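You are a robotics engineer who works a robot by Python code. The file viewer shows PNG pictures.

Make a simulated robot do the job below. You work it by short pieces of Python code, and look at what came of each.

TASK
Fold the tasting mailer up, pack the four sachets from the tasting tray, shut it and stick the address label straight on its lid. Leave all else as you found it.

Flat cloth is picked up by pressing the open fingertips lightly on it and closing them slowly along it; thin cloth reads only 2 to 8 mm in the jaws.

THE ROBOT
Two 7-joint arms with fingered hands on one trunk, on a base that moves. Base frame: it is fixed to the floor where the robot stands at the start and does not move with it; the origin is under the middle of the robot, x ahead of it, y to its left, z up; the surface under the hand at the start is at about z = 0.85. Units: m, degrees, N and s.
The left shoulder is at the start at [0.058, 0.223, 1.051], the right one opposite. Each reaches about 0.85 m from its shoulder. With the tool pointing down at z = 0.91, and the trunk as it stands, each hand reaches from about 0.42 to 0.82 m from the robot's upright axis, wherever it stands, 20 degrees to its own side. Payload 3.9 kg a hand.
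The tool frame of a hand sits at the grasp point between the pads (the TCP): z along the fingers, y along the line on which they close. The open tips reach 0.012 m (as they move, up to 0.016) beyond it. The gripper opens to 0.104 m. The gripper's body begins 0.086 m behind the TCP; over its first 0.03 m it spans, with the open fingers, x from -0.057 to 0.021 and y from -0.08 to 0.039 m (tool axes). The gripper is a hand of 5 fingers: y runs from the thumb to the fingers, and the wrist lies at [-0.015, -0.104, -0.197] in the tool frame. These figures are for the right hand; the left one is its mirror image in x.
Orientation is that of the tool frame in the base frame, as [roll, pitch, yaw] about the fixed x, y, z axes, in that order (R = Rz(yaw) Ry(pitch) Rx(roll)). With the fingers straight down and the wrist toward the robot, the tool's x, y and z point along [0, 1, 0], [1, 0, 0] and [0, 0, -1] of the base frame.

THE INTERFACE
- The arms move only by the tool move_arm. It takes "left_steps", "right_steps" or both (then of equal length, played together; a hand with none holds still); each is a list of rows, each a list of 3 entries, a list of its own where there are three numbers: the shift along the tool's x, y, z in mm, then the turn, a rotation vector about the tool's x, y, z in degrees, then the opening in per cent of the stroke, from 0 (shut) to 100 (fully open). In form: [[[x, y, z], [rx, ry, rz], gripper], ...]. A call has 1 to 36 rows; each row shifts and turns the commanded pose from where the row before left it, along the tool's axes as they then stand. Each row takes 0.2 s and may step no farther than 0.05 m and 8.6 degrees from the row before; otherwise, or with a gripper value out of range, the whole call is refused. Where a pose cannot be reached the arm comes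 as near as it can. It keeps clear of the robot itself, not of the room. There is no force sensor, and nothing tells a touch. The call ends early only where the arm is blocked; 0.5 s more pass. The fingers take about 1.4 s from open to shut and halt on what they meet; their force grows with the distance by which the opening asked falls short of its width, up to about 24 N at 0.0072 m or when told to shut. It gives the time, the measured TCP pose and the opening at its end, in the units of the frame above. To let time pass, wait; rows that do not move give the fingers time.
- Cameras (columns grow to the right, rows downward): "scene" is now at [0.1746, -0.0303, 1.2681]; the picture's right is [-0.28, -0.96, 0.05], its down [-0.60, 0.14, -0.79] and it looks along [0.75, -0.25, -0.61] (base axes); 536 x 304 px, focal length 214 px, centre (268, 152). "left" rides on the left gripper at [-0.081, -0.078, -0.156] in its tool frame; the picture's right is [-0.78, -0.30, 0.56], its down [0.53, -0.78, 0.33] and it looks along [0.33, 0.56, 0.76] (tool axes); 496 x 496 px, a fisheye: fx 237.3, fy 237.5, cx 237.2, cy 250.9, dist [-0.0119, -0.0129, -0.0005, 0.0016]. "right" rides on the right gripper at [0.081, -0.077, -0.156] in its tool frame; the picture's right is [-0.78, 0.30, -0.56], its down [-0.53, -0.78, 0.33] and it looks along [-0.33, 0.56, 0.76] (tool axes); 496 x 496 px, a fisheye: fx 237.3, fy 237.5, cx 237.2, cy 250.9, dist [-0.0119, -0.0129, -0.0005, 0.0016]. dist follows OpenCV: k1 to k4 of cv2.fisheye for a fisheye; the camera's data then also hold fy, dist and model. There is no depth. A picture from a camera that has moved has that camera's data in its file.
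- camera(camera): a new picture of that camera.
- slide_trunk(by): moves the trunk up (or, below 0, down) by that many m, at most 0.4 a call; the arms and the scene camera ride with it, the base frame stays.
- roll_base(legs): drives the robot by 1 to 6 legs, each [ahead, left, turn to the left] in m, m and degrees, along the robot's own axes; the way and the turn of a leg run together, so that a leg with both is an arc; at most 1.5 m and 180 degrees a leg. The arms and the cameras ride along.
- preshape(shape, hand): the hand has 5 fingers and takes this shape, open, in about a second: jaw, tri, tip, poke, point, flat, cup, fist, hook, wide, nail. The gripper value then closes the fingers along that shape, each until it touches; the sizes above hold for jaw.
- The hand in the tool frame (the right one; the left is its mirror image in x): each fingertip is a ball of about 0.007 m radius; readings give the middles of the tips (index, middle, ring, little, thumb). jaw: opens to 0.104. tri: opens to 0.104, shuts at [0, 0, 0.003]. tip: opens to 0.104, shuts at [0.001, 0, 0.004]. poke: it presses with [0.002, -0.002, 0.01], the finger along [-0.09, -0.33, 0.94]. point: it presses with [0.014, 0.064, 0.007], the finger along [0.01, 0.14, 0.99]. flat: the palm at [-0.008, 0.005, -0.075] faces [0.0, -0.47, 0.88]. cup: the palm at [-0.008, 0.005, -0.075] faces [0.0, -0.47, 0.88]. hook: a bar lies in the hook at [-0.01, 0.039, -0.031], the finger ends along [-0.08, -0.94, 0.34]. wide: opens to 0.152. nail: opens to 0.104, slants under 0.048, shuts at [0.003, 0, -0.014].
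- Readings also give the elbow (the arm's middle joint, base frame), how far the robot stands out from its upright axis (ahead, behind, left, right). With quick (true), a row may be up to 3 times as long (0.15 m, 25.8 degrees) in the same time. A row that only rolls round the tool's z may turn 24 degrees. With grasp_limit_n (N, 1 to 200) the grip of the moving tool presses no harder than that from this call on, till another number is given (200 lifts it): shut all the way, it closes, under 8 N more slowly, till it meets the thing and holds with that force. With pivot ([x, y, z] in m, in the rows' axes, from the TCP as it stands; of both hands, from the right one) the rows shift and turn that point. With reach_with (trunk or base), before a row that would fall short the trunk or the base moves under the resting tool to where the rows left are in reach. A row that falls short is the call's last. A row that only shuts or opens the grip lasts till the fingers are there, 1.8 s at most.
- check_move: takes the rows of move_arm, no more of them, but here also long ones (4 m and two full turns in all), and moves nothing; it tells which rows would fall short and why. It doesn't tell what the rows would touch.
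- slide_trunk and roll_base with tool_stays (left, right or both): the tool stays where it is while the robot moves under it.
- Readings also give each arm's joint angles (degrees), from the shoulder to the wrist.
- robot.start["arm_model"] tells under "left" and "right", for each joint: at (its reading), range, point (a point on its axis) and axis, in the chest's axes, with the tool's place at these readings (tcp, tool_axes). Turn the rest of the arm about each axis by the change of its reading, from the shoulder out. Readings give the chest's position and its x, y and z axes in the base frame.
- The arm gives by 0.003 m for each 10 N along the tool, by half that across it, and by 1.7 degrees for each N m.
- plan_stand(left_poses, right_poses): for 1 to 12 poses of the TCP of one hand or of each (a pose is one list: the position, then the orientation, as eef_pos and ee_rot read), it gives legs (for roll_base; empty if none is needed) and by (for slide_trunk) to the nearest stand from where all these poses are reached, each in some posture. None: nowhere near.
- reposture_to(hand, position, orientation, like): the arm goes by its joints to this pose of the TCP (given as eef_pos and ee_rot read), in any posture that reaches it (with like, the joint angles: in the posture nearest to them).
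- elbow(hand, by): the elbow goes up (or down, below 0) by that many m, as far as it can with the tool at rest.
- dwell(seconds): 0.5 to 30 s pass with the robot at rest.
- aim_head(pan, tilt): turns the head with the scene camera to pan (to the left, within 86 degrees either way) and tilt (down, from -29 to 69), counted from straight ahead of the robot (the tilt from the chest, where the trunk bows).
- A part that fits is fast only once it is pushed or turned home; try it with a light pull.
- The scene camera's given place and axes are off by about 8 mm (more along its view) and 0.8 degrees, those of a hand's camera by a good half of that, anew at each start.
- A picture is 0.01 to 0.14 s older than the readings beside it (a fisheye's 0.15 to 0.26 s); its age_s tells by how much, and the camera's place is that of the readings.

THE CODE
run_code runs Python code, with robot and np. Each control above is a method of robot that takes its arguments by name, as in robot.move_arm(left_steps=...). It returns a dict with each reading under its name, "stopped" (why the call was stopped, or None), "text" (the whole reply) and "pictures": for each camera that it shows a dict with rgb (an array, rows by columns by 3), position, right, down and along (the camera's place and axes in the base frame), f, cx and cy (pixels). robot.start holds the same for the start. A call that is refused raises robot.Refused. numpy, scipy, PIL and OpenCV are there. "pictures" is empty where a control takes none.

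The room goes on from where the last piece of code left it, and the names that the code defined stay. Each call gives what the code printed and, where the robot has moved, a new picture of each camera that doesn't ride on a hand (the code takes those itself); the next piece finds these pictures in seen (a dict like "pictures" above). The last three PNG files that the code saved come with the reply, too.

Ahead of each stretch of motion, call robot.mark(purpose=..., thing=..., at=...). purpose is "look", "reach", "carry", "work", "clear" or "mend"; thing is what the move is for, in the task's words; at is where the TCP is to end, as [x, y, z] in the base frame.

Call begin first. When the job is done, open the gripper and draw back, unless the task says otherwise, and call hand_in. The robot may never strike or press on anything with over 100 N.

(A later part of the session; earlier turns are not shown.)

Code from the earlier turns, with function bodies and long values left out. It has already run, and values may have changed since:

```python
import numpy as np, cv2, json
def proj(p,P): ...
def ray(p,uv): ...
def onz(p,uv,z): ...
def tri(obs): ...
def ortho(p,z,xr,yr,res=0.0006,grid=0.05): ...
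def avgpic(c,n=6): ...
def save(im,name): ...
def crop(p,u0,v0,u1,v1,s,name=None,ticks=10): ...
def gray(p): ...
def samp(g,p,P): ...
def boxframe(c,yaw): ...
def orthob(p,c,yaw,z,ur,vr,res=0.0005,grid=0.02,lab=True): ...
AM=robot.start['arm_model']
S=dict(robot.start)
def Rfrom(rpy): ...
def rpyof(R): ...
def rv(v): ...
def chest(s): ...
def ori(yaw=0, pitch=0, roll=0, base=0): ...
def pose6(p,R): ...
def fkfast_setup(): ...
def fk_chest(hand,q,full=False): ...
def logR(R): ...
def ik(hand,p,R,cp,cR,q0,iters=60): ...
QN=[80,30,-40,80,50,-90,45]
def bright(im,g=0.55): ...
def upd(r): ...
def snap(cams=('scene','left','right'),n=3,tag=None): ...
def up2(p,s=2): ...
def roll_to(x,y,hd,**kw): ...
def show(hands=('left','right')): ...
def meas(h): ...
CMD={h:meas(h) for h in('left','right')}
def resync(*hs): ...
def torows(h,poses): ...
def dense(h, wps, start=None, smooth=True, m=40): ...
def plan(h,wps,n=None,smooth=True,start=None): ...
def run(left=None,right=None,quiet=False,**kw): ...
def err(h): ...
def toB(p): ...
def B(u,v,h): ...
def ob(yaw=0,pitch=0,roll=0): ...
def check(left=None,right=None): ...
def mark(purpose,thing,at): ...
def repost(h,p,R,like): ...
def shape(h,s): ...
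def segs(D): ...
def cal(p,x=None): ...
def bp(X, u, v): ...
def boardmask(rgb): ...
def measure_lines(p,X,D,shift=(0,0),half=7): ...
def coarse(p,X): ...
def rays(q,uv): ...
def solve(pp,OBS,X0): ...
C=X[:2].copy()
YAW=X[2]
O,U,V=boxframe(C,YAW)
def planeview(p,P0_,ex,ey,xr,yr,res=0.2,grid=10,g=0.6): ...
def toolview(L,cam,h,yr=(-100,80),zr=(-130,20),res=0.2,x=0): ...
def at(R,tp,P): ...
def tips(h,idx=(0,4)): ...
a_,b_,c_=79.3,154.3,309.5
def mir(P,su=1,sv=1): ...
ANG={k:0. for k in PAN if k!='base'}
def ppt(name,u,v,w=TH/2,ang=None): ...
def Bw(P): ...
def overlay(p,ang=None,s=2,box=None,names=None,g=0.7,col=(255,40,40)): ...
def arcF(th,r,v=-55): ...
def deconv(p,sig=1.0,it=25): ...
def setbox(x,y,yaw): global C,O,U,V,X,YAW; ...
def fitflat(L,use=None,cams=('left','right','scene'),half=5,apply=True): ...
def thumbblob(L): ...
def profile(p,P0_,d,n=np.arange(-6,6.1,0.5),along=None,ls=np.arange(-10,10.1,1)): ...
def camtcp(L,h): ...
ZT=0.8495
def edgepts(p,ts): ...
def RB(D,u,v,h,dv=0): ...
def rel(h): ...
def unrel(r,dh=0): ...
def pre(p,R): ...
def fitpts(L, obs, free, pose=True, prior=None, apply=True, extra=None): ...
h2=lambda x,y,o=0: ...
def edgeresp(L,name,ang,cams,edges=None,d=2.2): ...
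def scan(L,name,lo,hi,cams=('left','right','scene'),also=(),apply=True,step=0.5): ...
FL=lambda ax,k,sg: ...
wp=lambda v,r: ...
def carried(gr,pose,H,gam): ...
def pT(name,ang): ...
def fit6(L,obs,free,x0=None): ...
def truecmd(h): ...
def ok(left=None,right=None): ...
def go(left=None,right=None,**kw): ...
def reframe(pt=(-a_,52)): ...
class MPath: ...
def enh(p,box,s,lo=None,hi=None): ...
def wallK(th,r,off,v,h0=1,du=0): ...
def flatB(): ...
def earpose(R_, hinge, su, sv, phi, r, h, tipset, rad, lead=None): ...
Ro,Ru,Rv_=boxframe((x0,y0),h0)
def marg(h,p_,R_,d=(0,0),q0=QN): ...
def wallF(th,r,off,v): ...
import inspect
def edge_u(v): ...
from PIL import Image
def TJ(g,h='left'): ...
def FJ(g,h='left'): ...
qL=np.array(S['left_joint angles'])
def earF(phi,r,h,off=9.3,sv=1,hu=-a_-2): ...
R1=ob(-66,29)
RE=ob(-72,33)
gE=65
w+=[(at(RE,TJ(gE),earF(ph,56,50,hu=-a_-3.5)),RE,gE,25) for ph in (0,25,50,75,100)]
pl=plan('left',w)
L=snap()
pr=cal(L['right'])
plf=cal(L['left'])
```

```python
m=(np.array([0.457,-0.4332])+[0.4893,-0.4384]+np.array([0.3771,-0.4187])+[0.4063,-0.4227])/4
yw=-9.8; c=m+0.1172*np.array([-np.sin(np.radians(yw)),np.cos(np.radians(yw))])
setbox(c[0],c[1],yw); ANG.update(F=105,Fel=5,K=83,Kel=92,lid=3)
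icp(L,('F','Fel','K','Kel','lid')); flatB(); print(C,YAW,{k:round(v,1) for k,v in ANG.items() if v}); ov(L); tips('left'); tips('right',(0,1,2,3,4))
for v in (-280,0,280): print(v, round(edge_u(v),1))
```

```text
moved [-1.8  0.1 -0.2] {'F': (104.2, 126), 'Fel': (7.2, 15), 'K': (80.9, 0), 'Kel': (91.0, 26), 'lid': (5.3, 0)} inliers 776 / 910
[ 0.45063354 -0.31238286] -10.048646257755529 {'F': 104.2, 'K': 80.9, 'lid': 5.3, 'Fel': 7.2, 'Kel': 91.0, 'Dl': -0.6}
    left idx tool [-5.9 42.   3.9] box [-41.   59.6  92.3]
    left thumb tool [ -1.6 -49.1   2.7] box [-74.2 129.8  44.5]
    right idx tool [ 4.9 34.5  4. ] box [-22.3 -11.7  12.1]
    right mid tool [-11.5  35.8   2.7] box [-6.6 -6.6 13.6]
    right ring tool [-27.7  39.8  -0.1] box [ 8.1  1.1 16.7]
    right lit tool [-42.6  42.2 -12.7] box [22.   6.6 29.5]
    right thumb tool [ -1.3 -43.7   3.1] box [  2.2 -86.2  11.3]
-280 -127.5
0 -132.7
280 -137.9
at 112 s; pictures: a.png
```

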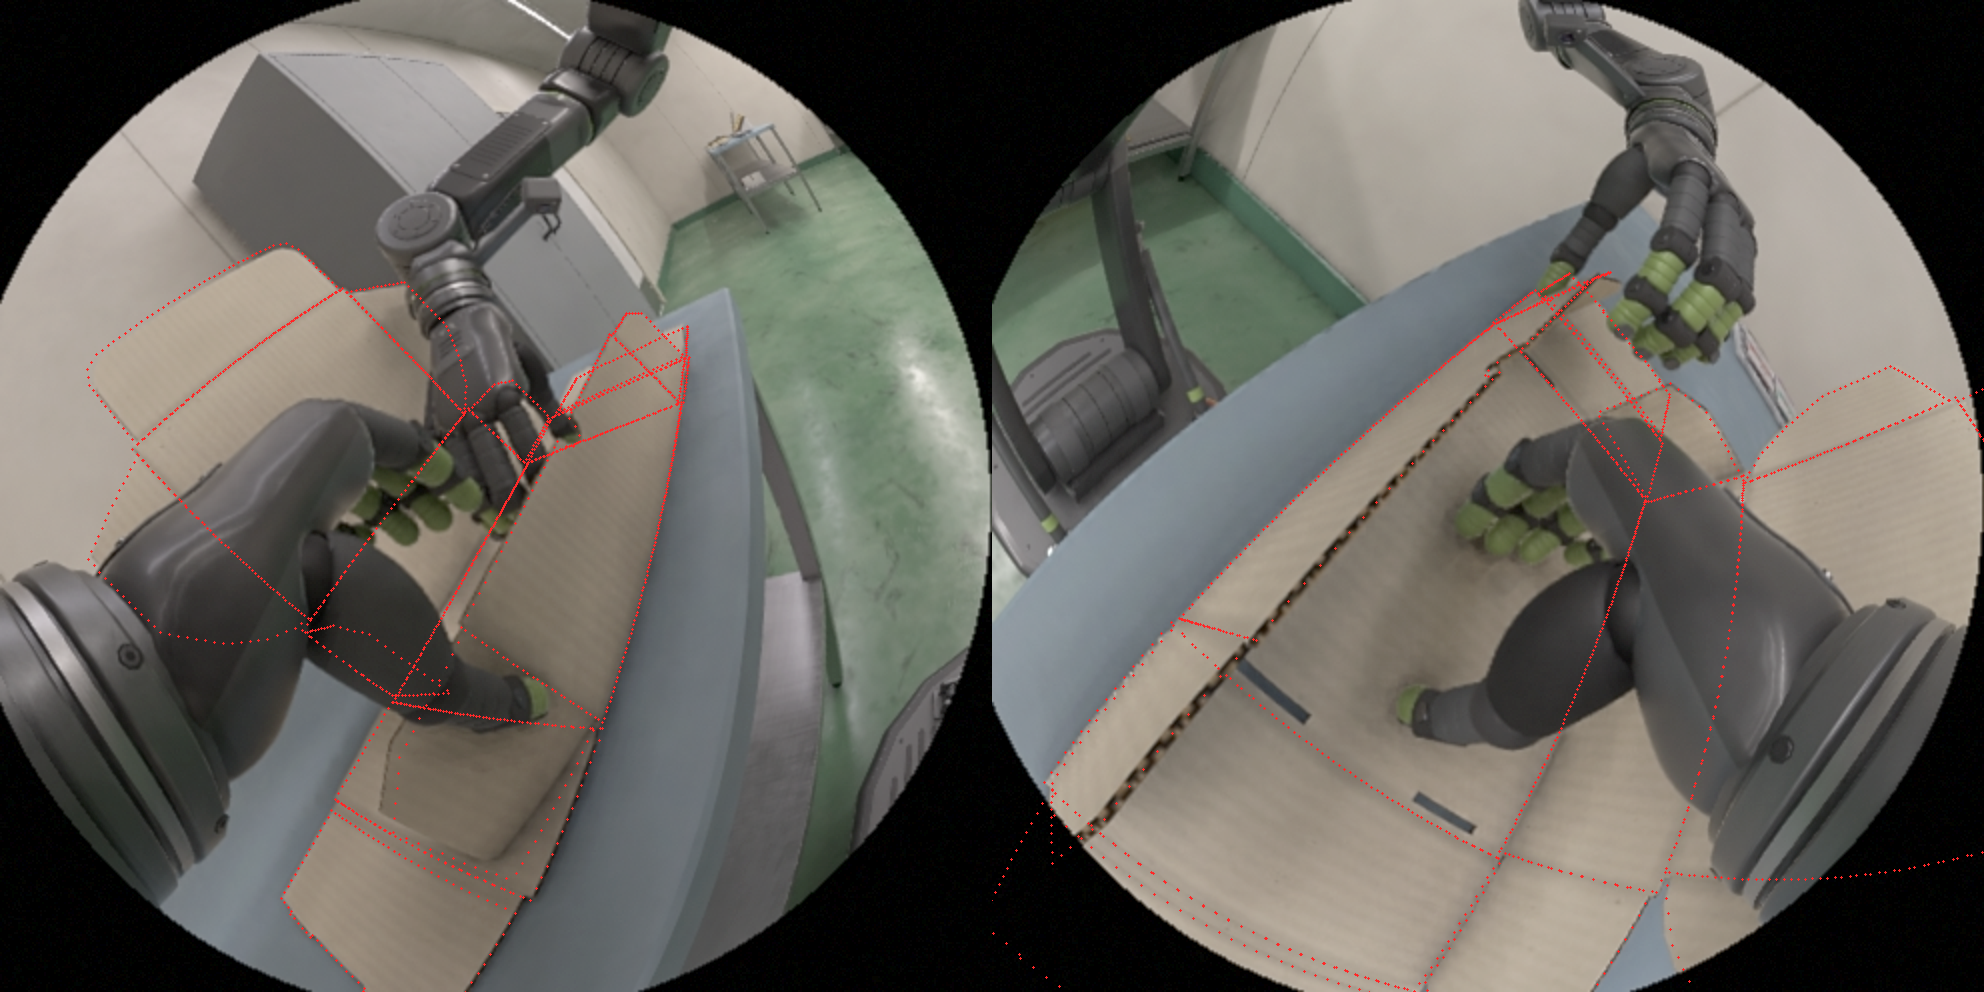

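```python
RE=ob(-72,48); gE=82; R1=ob(-66,38)
w=[(at(R1,TJ(74),B(-96,134,42)),R1,74,15),
   (at(RE,TJ(gE),B(-104,165,27)),RE,gE,25),
   (at(RE,TJ(gE),B(-99,187,20)),RE,gE,25)]
pl=plan('left',w); print(len(pl))
mark('mend','tasting mailer: left front ear',pl[-1][0])
go(left=pl)
L=snap(); ANG['F']=90; ANG['Fel']=8
icp(L,('F','Fel','Kel')); flatB(); print(C,YAW,{k:round(v,1) for k,v in ANG.items() if v}); ov(L); tips('left')
```

```text
5
left: t=113.6 box [-88.7 156.6  58.8] err(uvz) [ 0.5 -0.1 -0.7] rot [-0.1 -0.3  0. ] w 0.0853 q [-1, 45, -25, 105, 130, -45, -95]
moved [ 1.9 -0.8 -0.5] {'F': (93.9, 144), 'Fel': (0.5, 34), 'Kel': (92.7, 66)} inliers 807 / 936
[ 0.45240884 -0.31353203] -10.539741902293649 {'F': 93.9, 'K': 80.9, 'lid': 5.3, 'Fel': 0.5, 'Kel': 92.7, 'Dl': -0.6}
    left idx tool [-5.9 50.   4.3] box [-86.1 120.1  93.2]
    left thumb tool [ -0.1 -50.2   3.5] box [-101.8  185.9   19. ]
at 114 s; pictures: scene, a.png
```

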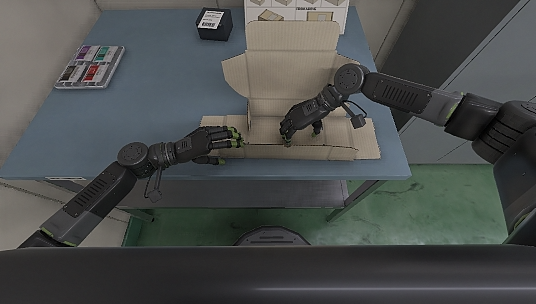

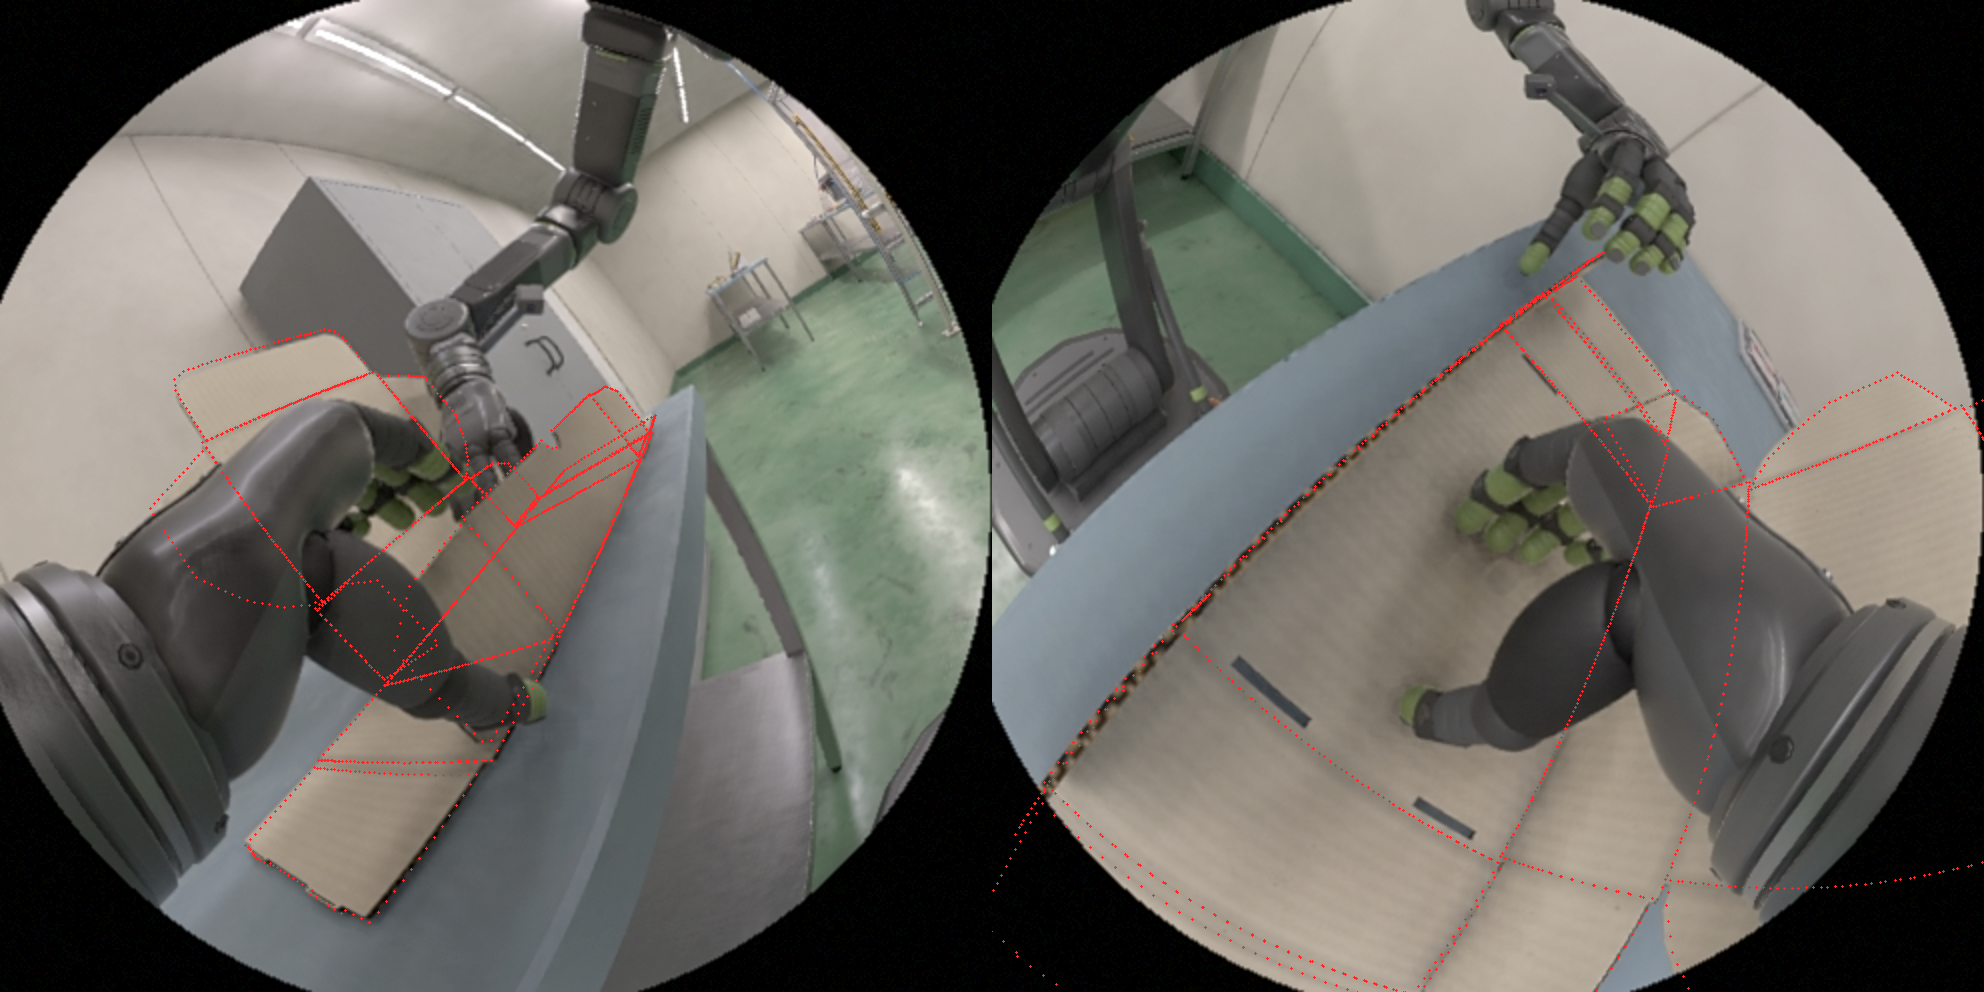

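```python
RE=ob(-74,51); gE=82
w=[(at(RE,TJ(gE),earF(ph,65,17,hu=-a_-0.5)),RE,gE,14) for ph in (0,20,40,58)]
pl=plan('left',w); print(len(pl))
mark('work','tasting mailer: left front ear',pl[-1][0])
go(left=pl)
L=snap(); ANG['F']=92; ANG['Fel']=54
icp(L,('F','Fel','Kel')); flatB(); print(C,YAW,{k:round(v,1) for k,v in ANG.items() if v}); ov(L); tips('left')
```

```text
6
left: t=115.8 box [-21.5 133.   56.1] err(uvz) [-0.1 -1.  -2. ] rot [ 0.1 -0.1  0. ] w 0.0845 q [13, 35, -29, 90, 128, -53, -94]
moved [-0.9  0.  -0.2] {'F': (93.3, 125), 'Fel': (56.1, 47), 'Kel': (93.9, 45)} inliers 700 / 806
[ 0.4514836 -0.3133549] -10.769574726878611 {'F': 93.3, 'K': 80.9, 'lid': 5.3, 'Fel': 56.1, 'Kel': 93.9, 'Dl': -0.6}
    left idx tool [-5.9 50.   4.3] box [-17.1  97.8  92.2]
    left thumb tool [  2.7 -50.6   3.3] box [-26.7 161.9  14.8]
at 116 s; pictures: scene, a.png
```

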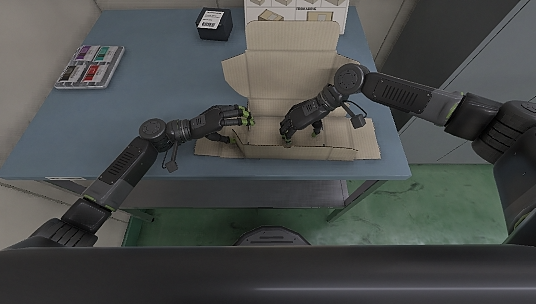

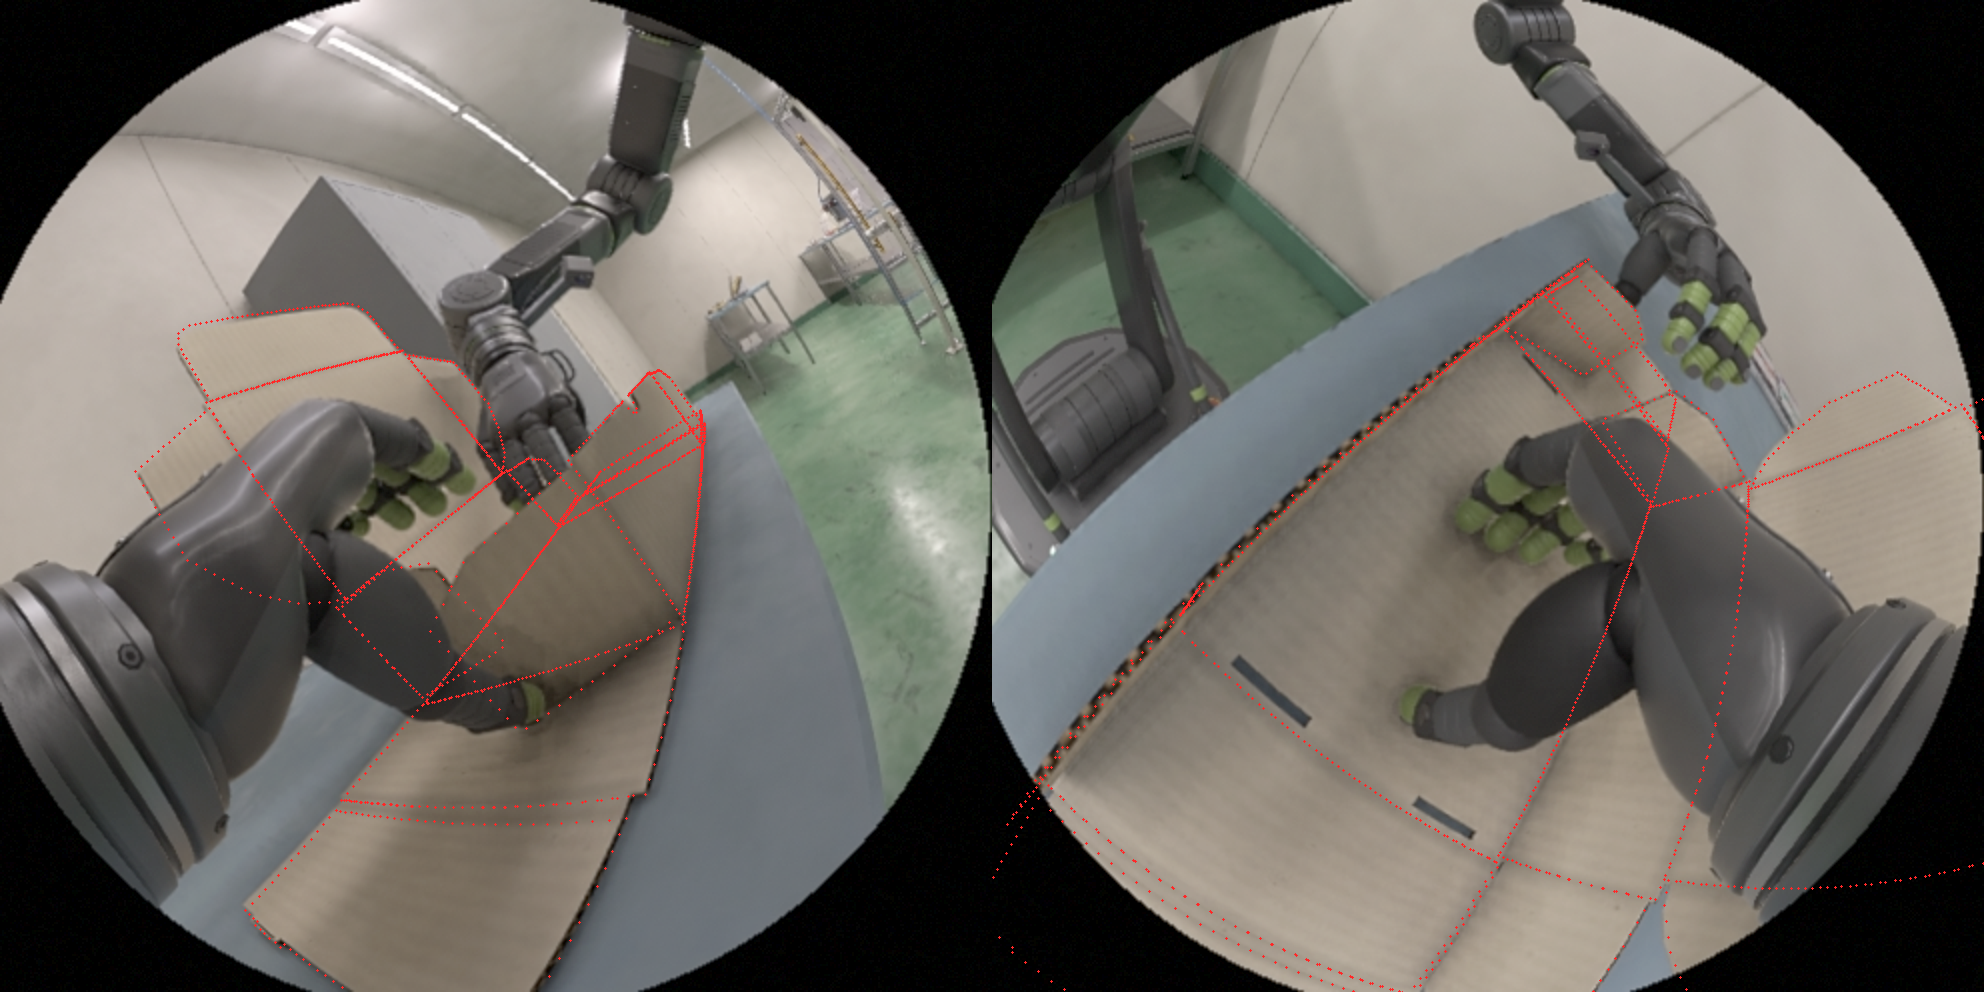

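```python
def eL(ph,r,h,yaw,pit,g,st=16):
    R=ob(yaw,pit); return (at(R,TJ(g),earF(ph,r,h,hu=-a_-0.5)),R,g,st)
w=[eL(78,62,20,-78,50,80),eL(98,58,29,-83,47,74),eL(116,57,37,-87,44,66),eL(133,57,41,-88,42,62)]
pl=plan('left',w); print(len(pl))
mark('work','tasting mailer: left front ear',pl[-1][0])
go(left=pl); tips('left')
w=[eL(110,57,41,-88,42,62,20),eL(80,57,41,-88,42,62,20)]
go(left=plan('left',w))
L=snap(); ANG['F']=92; ANG['Fel']=88
icp(L,('F','Fel','Kel')); flatB(); print(C,YAW,{k:round(v,1) for k,v in ANG.items() if v}); ov(L); tips('left')
```

```text
5
left: t=118.1 box [-29.2  59.   68.2] err(uvz) [ 1.6 -1.2 -1.8] rot [-0.1 -0.3  0.2] w 0.0651 q [28, 31, -43, 89, 117, -56, -81]
    left idx tool [-6.2 39.1  3.9] box [-34.3  27.2  91.5]
    left thumb tool [  0.7 -42.4   2.9] box [-29.5  88.6  37.6]
left: t=119.4 box [-23.7 110.3  68.8] err(uvz) [ 0.6 -1.1 -1.2] rot [-0.1 -0.3  0.2] w 0.0641 q [28, 36, -40, 87, 122, -62, -86]
moved [ 1.1 -0.   0.1] {'F': (82.8, 164), 'Fel': (79.0, 35), 'Kel': (93.8, 41)} inliers 782 / 876
[ 0.45260641 -0.31358891] -10.637692933622725 {'F': 82.8, 'K': 80.9, 'lid': 5.3, 'Fel': 79.0, 'Kel': 93.8, 'Dl': -0.6}
    left idx tool [-6.2 39.1  3.9] box [-29.8  78.5  92.1]
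    left thumb tool [ -0.4 -40.4   3. ] box [-25.8 138.3  39.5]
at 119 s; pictures: scene, a.png
```

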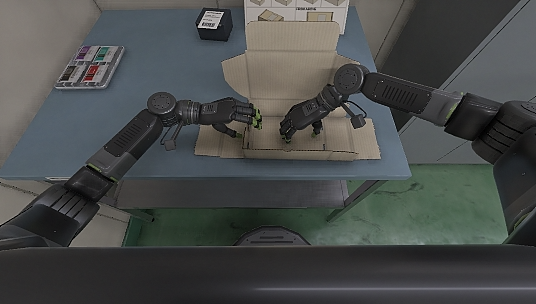

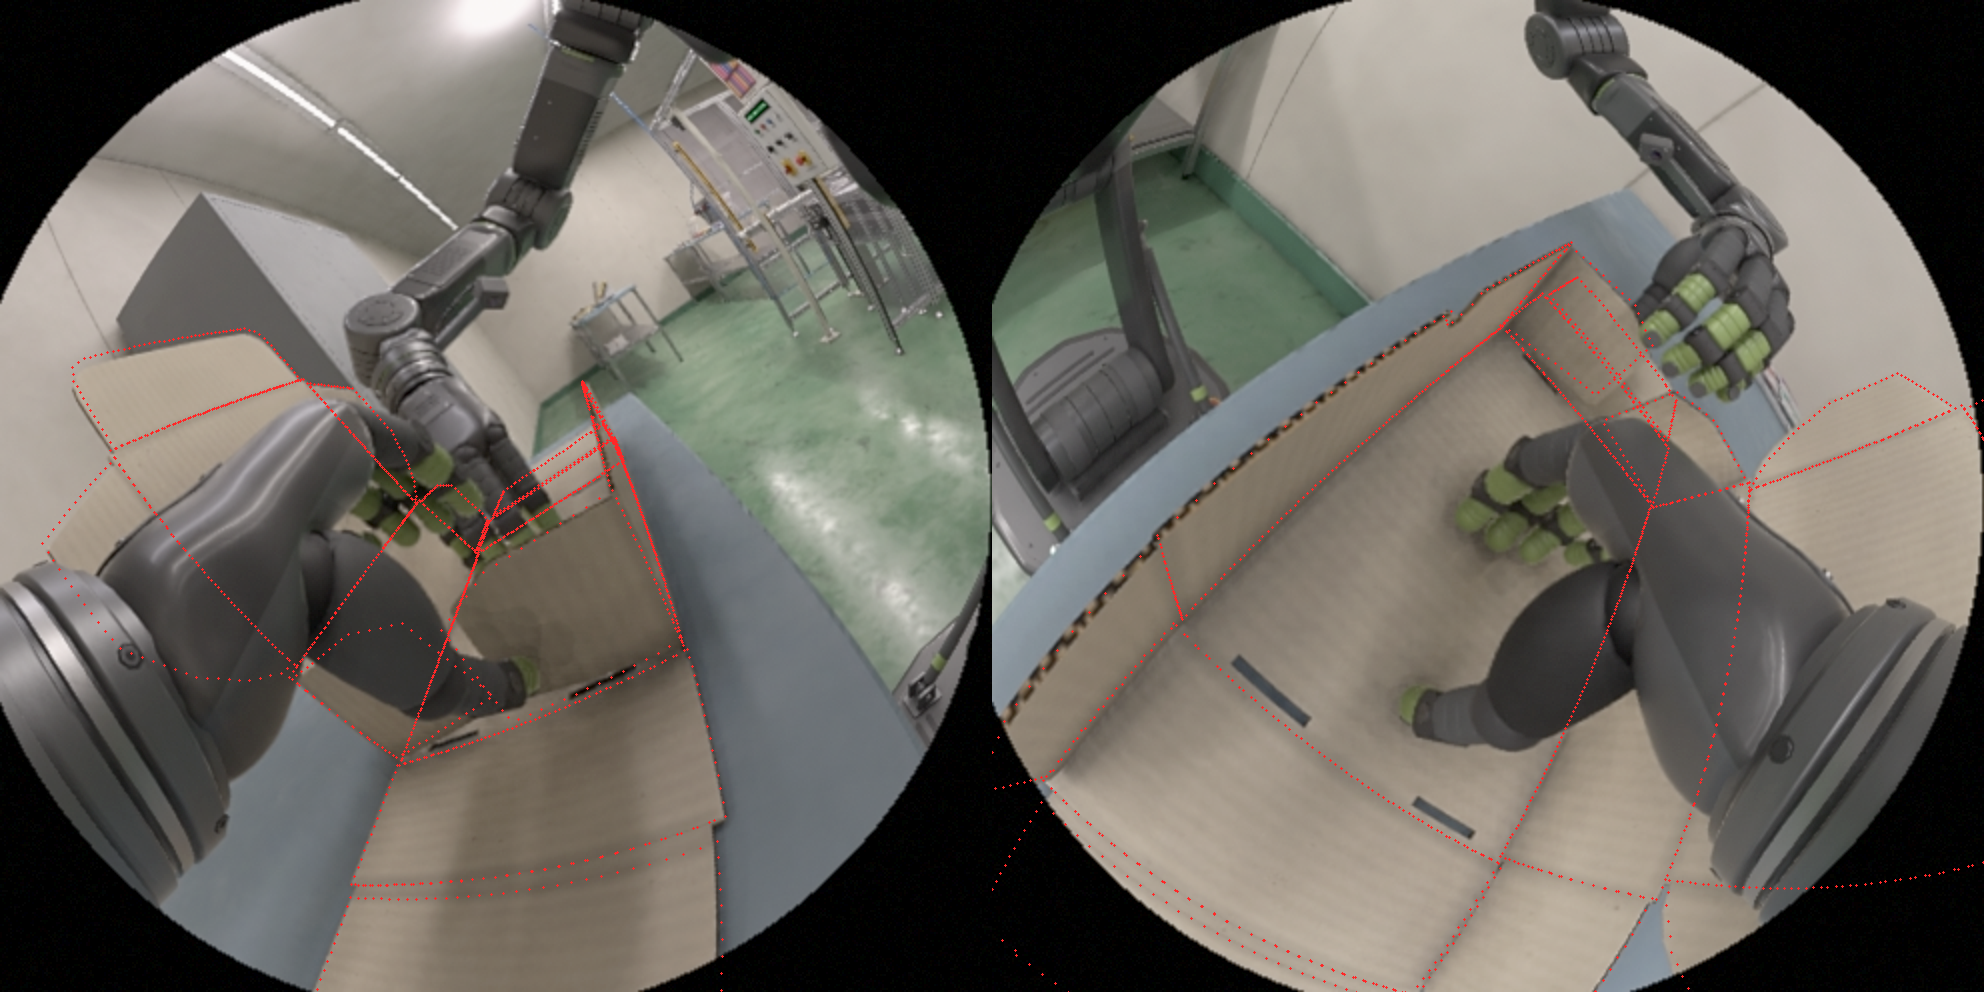

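```python
RLp=ob(-88,12); RRp=ob(91,1.5)
wl=[(B(-26,112,64),ob(-88,28),62,25),(B(-45,108,52),RLp,62,25),(B(-70,108,52),RLp,62,20),(B(-86,108,52),RLp,62,10)]
wr=[(toB(CMD['right'][0])*[1,1,0]+[0,0,20],CMD['right'][1],62,10)]; wr[0]=(Bw(wr[0][0]),)+wr[0][1:]
wr+=[(B(-30,-50,24),ob(96,1.5),62,20),(B(-58,-52,24),RRp,62,20),(B(-72,-52,24),RRp,62,10)]
pl=plan('left',wl); pr_=plan('right',wr); n=max(len(pl),len(pr_)); pl=plan('left',wl,n); pr_=plan('right',wr,n); print(n)
mark('carry','tasting mailer',pl[-1][0])
go(left=pl,right=pr_)
L=snap(); setbox(C[0]-0.009,C[1]+0.0015,YAW+1); ANG['F']=84; ANG['Fel']=80
icp(L,('F','Fel','Kel')); flatB(); print(C,YAW,{k:round(v,1) for k,v in ANG.items() if v}); ov(L); tips('left'); tips('right')
for v in (-280,0,280): print(v, round(edge_u(v),1))
```

```text
7
left: t=122.0 box [-84.1 105.9  50.5] err(uvz) [ 1.9 -2.1 -1.5] rot [-0.1 -0.1 -0.1] w 0.0644 q [39, 44, -59, 110, 87, -55, -45]
right: t=122.0 box [-72.5 -52.7  26.6] err(uvz) [-0.5 -0.7  2.6] rot [ 0.2 -0.1 -0.1] w 0.0625 q [60, 50, -86, 110, 88, -46, -39]
moved [-0.1  3.7  0.7] {'F': (82.8, 101), 'Fel': (95.2, 16), 'Kel': (92.7, 38)} inliers 756 / 889
[ 0.44412399 -0.3084478 ] -8.948757380004235 {'F': 82.8, 'K': 80.9, 'lid': 5.3, 'Fel': 95.2, 'Kel': 92.7, 'Dl': -0.6}
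    left idx tool [-6.2 39.1  3.9] box [-77.8  65.5  54.9]
    left thumb tool [ -0.4 -40.4   3. ] box [-72.3 143.4  39.1]
    right idx tool [ 6.  39.8  4.1] box [-70.3 -14.3  23.7]
    right thumb tool [ -0.3 -40.    2.6] box [-65.1 -94.2  22.8]
-280 -125.8
0 -125.6
280 -125.5
at 122 s; pictures: scene, a.png
```

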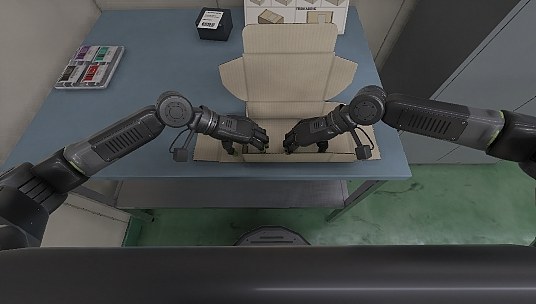

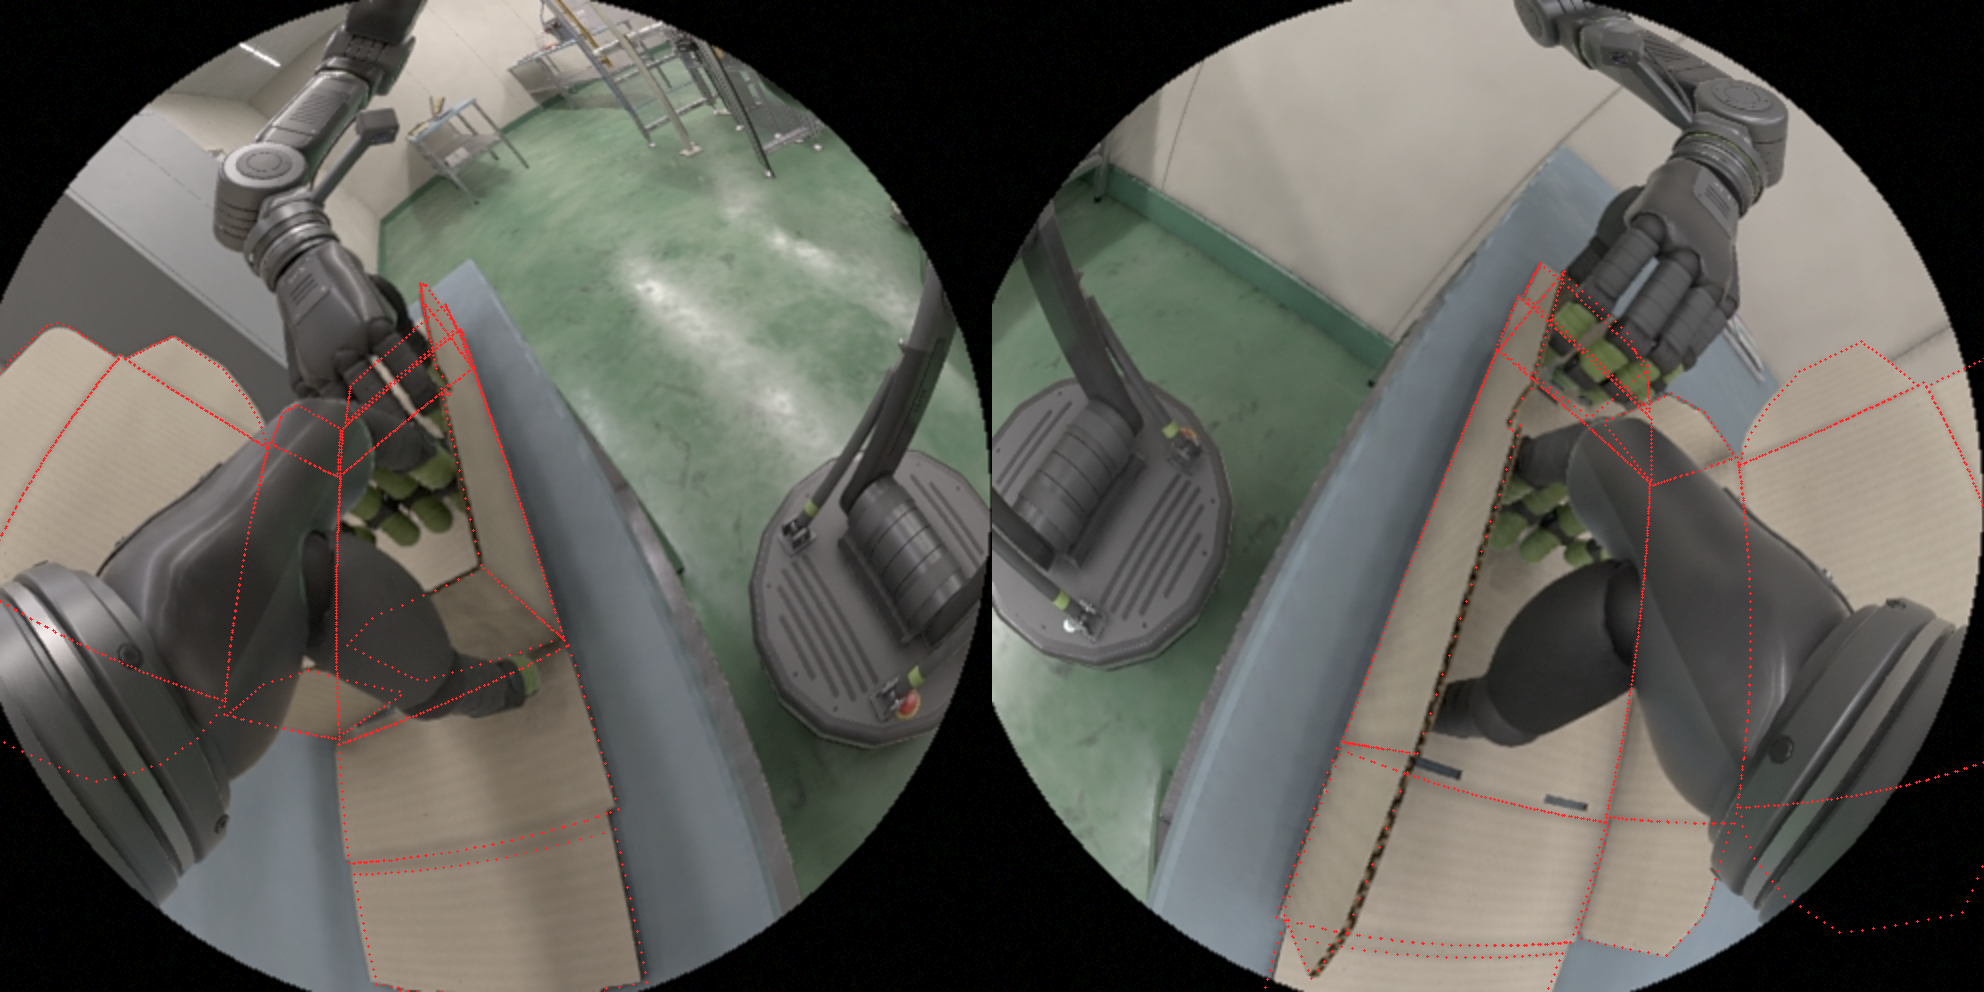

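```python
mark('carry','tasting mailer',meas('left')[0]-U*0.077)
p0=meas('left')[0]
r=upd(robot.roll_base(legs=[[-0.077,0.0,0.0]])); resync(); show()
d=meas('left')[0]-p0; print(d)
L=snap(); setbox(C[0]+d[0],C[1]+d[1],YAW)
icp(L,('F','Fel','Kel')); flatB(); print(C,YAW,{k:round(v,1) for k,v in ANG.items() if v}); ov(L); tips('left'); tips('right')
for v in (-280,0,280): print(v, round(edge_u(v),1))
```

```text
t 125.1 stopped: None base [-0.0398, -0.1906, -8.2] chest [-0.0663, -0.1859, 1.2512]
  left [0.3126, -0.1824, 0.9014] [168.0, -0.2, -8.8] w 0.0644 jaw q [38.8, 44.4, -58.8, 110.2, 87.2, -54.7, -45.3]
  right [0.2946, -0.339, 0.877] [178.4, 0.2, 170.3] w 0.0625 jaw q [59.5, 49.9, -85.5, 109.6, 88.3, -46.0, -39.0]
[-0.0769  0.0116  0.0014]
moved [1.6 2.2 2.8] {'F': (83.1, 91), 'Fel': (88.7, 13), 'Kel': (92.6, 37)} inliers 741 / 843
[ 0.36915165 -0.29492379] -6.125701007206711 {'F': 83.1, 'K': 80.9, 'lid': 5.3, 'Fel': 88.7, 'Kel': 92.6, 'Dl': -0.6}
    left idx tool [-6.2 39.1  3.9] box [-76.3  67.1  56.2]
    left thumb tool [ -0.4 -40.4   3. ] box [-66.8 144.7  40.6]
    right idx tool [ 6.  39.8  4.1] box [-72.9 -11.6  24.5]
    right thumb tool [ -0.3 -40.    2.6] box [-71.6 -91.6  23.8]
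-280 -63.5
0 -49.5
280 -35.6
at 125 s; pictures: scene, a.png
```

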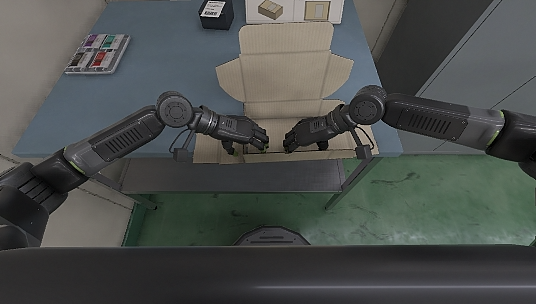

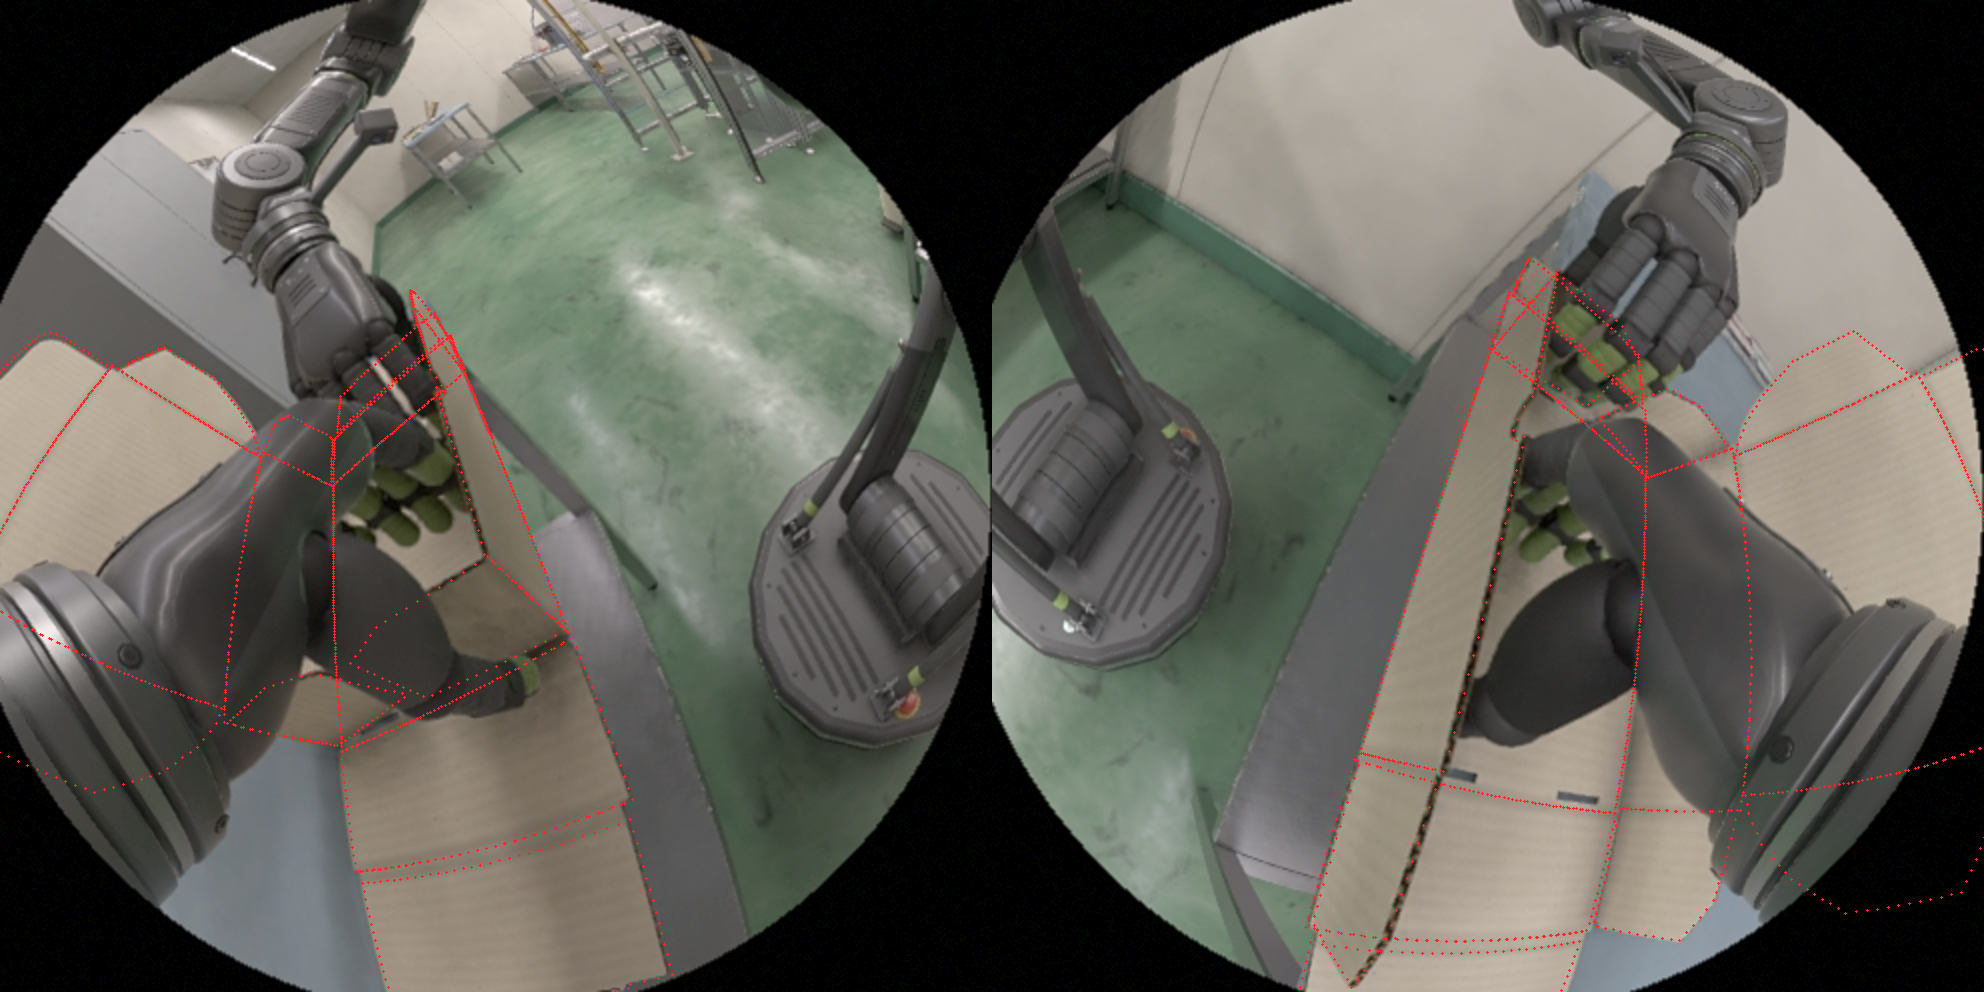

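```python
truecmd('left'); truecmd('right')
def sidept(o,s,i,r,off,sv=1):
    # (v,h) of a ball centre 'off' outside the inner panel's mid plane at r from its crease
    a=np.radians(o); b=np.radians(o+s); c=np.radians(o+s+i)
    v=123.5+77.1*np.cos(a)+7.4*np.cos(b)+r*np.cos(c)+off*np.sin(c); h=2.5+77.1*np.sin(a)+7.4*np.sin(b)+r*np.sin(c)-off*np.cos(c)
    return np.array([sv*v,h])
def mlaw(t): return t if t<13.5 else 13.5+0.265*(t-13.5)
def minv(m): return m if m<13.5 else 13.5+(m-13.5)/0.265
def bend(o,r=58):
    s=i=0
    for _ in range(30):
        l2=r; l1=r+7.4*np.cos(np.radians(i)); l0=l1+77.1*np.cos(np.radians(s+i)); m=mlaw(o)
        s=0.5*s+0.5*minv(m*l1/l0); i=0.5*i+0.5*minv(m*l2/l0)
    return s,i
for o in (0,15,30,45,60,75,85,90): s,i=bend(o); print(o,round(s,1),round(i,1),sidept(o,s,i,58,9.3).round(1))
RS=ob(-84,42); gS=48
wl=[(B(-66,118,75),ob(-88,24),60,25),(at(RS,TJ(gS),B(-66,225,45)),RS,gS,42),(at(RS,TJ(gS),B(-64,300,8)),RS,gS,42),(at(RS,TJ(gS),B(-62,298,-16)),RS,gS,25),(at(RS,TJ(gS),B(-60,270,-21)),RS,gS,20)]
RH=ob(90,1.5)
wr=[(B(-30,-55,24),RH,62,25),(B(-12,-56,20),RH,62,20),(B(-12,-56,7),RH,62,6)]
pl=plan('left',wl); pr_=plan('right',wr); print(len(pl),len(pr_))
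for p,R,g in pl: print(toB(p+R@TJ(g)/1000).round(0),toB(p+R@FJ(g)/1000).round(0))
print(ok(pl,pr_))
```

```text
left every row is in reach cmd-meas [-0.2  0.  -1.6]
right every row is in reach cmd-meas [ 1.  -1.9 -1.2]
0 0.0 0.0 [266.   -6.8]
15 6.5 5.7 [260.7  43.4]
30 8.4 7.4 [243.2  80.7]
45 10.3 9.2 [215.6 111.5]
60 12.4 11.0 [180.2 132.9]
75 18.7 13.2 [135.  142.6]
85 38.1 30.3 [ 78.5 119.8]
90 21.9 15.2 [ 93.2 138.3]
9 5
[-67. 147.  54.] [-56.  72.  78.]
[-67. 155.  56.] [-53.  86.  88.]
[-67. 179.  52.] [-52. 119.  89.]
[-66. 214.  47.] [-50. 163.  88.]
[-66. 252.  38.] [-50. 205.  81.]
[-65. 293.  18.] [-49. 246.  61.]
[-63. 299.  -6.] [-47. 252.  36.]
[-62. 293. -19.] [-45. 245.  24.]
[-60. 270. -21.] [-44. 222.  22.]
True
at 125 s; pictures: scene
```

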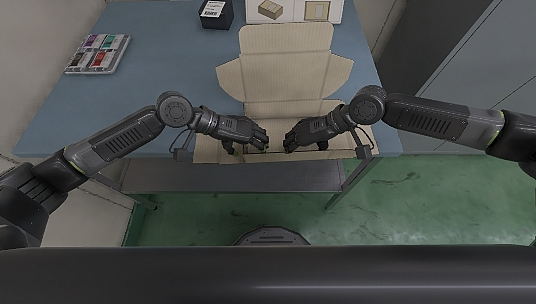

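```python
wl=[(B(-64,116,86),ob(-88,24),60,25),(at(RS,TJ(gS),B(-66,215,60)),RS,gS,42),(at(RS,TJ(gS),B(-64,298,14)),RS,gS,42),(at(RS,TJ(gS),B(-62,298,-14)),RS,gS,25),(at(RS,TJ(gS),B(-60,269,-20)),RS,gS,20)]
wr=[(B(-30,-55,25),RH,62,20),(B(-12,-55,21),RH,62,15),(B(-12,-55,6),RH,62,5)]
pl=plan('left',wl); pr_=plan('right',wr); print(len(pl),len(pr_))
for p,R,g in pl: print(toB(p+R@TJ(g)/1000).round(0),toB(p+R@FJ(g)/1000).round(0))
mark('reach','tasting mailer: left side panel',pl[-1][0])
go(pl,pr_); truecmd('right')
L=snap(); icp(L,('F','Fel','Kel')); flatB(); print(C,YAW,{k:round(v,1) for k,v in ANG.items() if v}); ov(L); tips('left'); tips('right')
```

```text
9 7
[-66. 147.  63.] [-55.  72.  87.]
[-65. 154.  66.] [-51.  86.  99.]
[-65. 178.  63.] [-50. 120. 101.]
[-66. 211.  60.] [-50. 162. 103.]
[-66. 254.  49.] [-50. 206.  91.]
[-65. 293.  24.] [-49. 246.  66.]
[-63. 298.  -4.] [-46. 250.  39.]
[-62. 294. -17.] [-46. 246.  25.]
[-60. 269. -20.] [-44. 221.  23.]
left: t=128.1 box [-58.2 246.1   2.3] err(uvz) [-0.6 -0.4 -1.8] rot [-0.2 -0.1  0.1] w 0.05 q [8, 50, -30, 84, 136, -65, -106]
right: t=128.1 box [ -8.7 -53.9  15.2] err(uvz) [3.3 1.1 9.2] rot [-0.9 -0.4 -0.1] w 0.0673 q [61, 42, -83, 94, 97, -52, -53]
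right every row is in reach cmd-meas [ -2.8  -2.2 -10.5]
moved [ 1.  -0.6  0.1] {'F': (82.6, 98), 'Fel': (82.5, 27), 'Kel': (92.2, 67)} inliers 776 / 926
[ 0.37003709 -0.2956231 ] -6.0101897068292764 {'F': 82.6, 'K': 80.9, 'lid': 5.3, 'Fel': 82.5, 'Kel': 92.2, 'Dl': -0.6}
    left idx tool [-6.4 32.6  4. ] box [-62.3 219.5  21.2]
    left thumb tool [  0.4 -32.6   2.9] box [-60.6 269.  -21.7]
    right idx tool [ 6.  39.8  4.1] box [-15.7 -13.4  11.5]
    right thumb tool [  0.9 -40.7   2.9] box [-10.8 -94.   11.9]
at 128 s; pictures: scene, a.png
```

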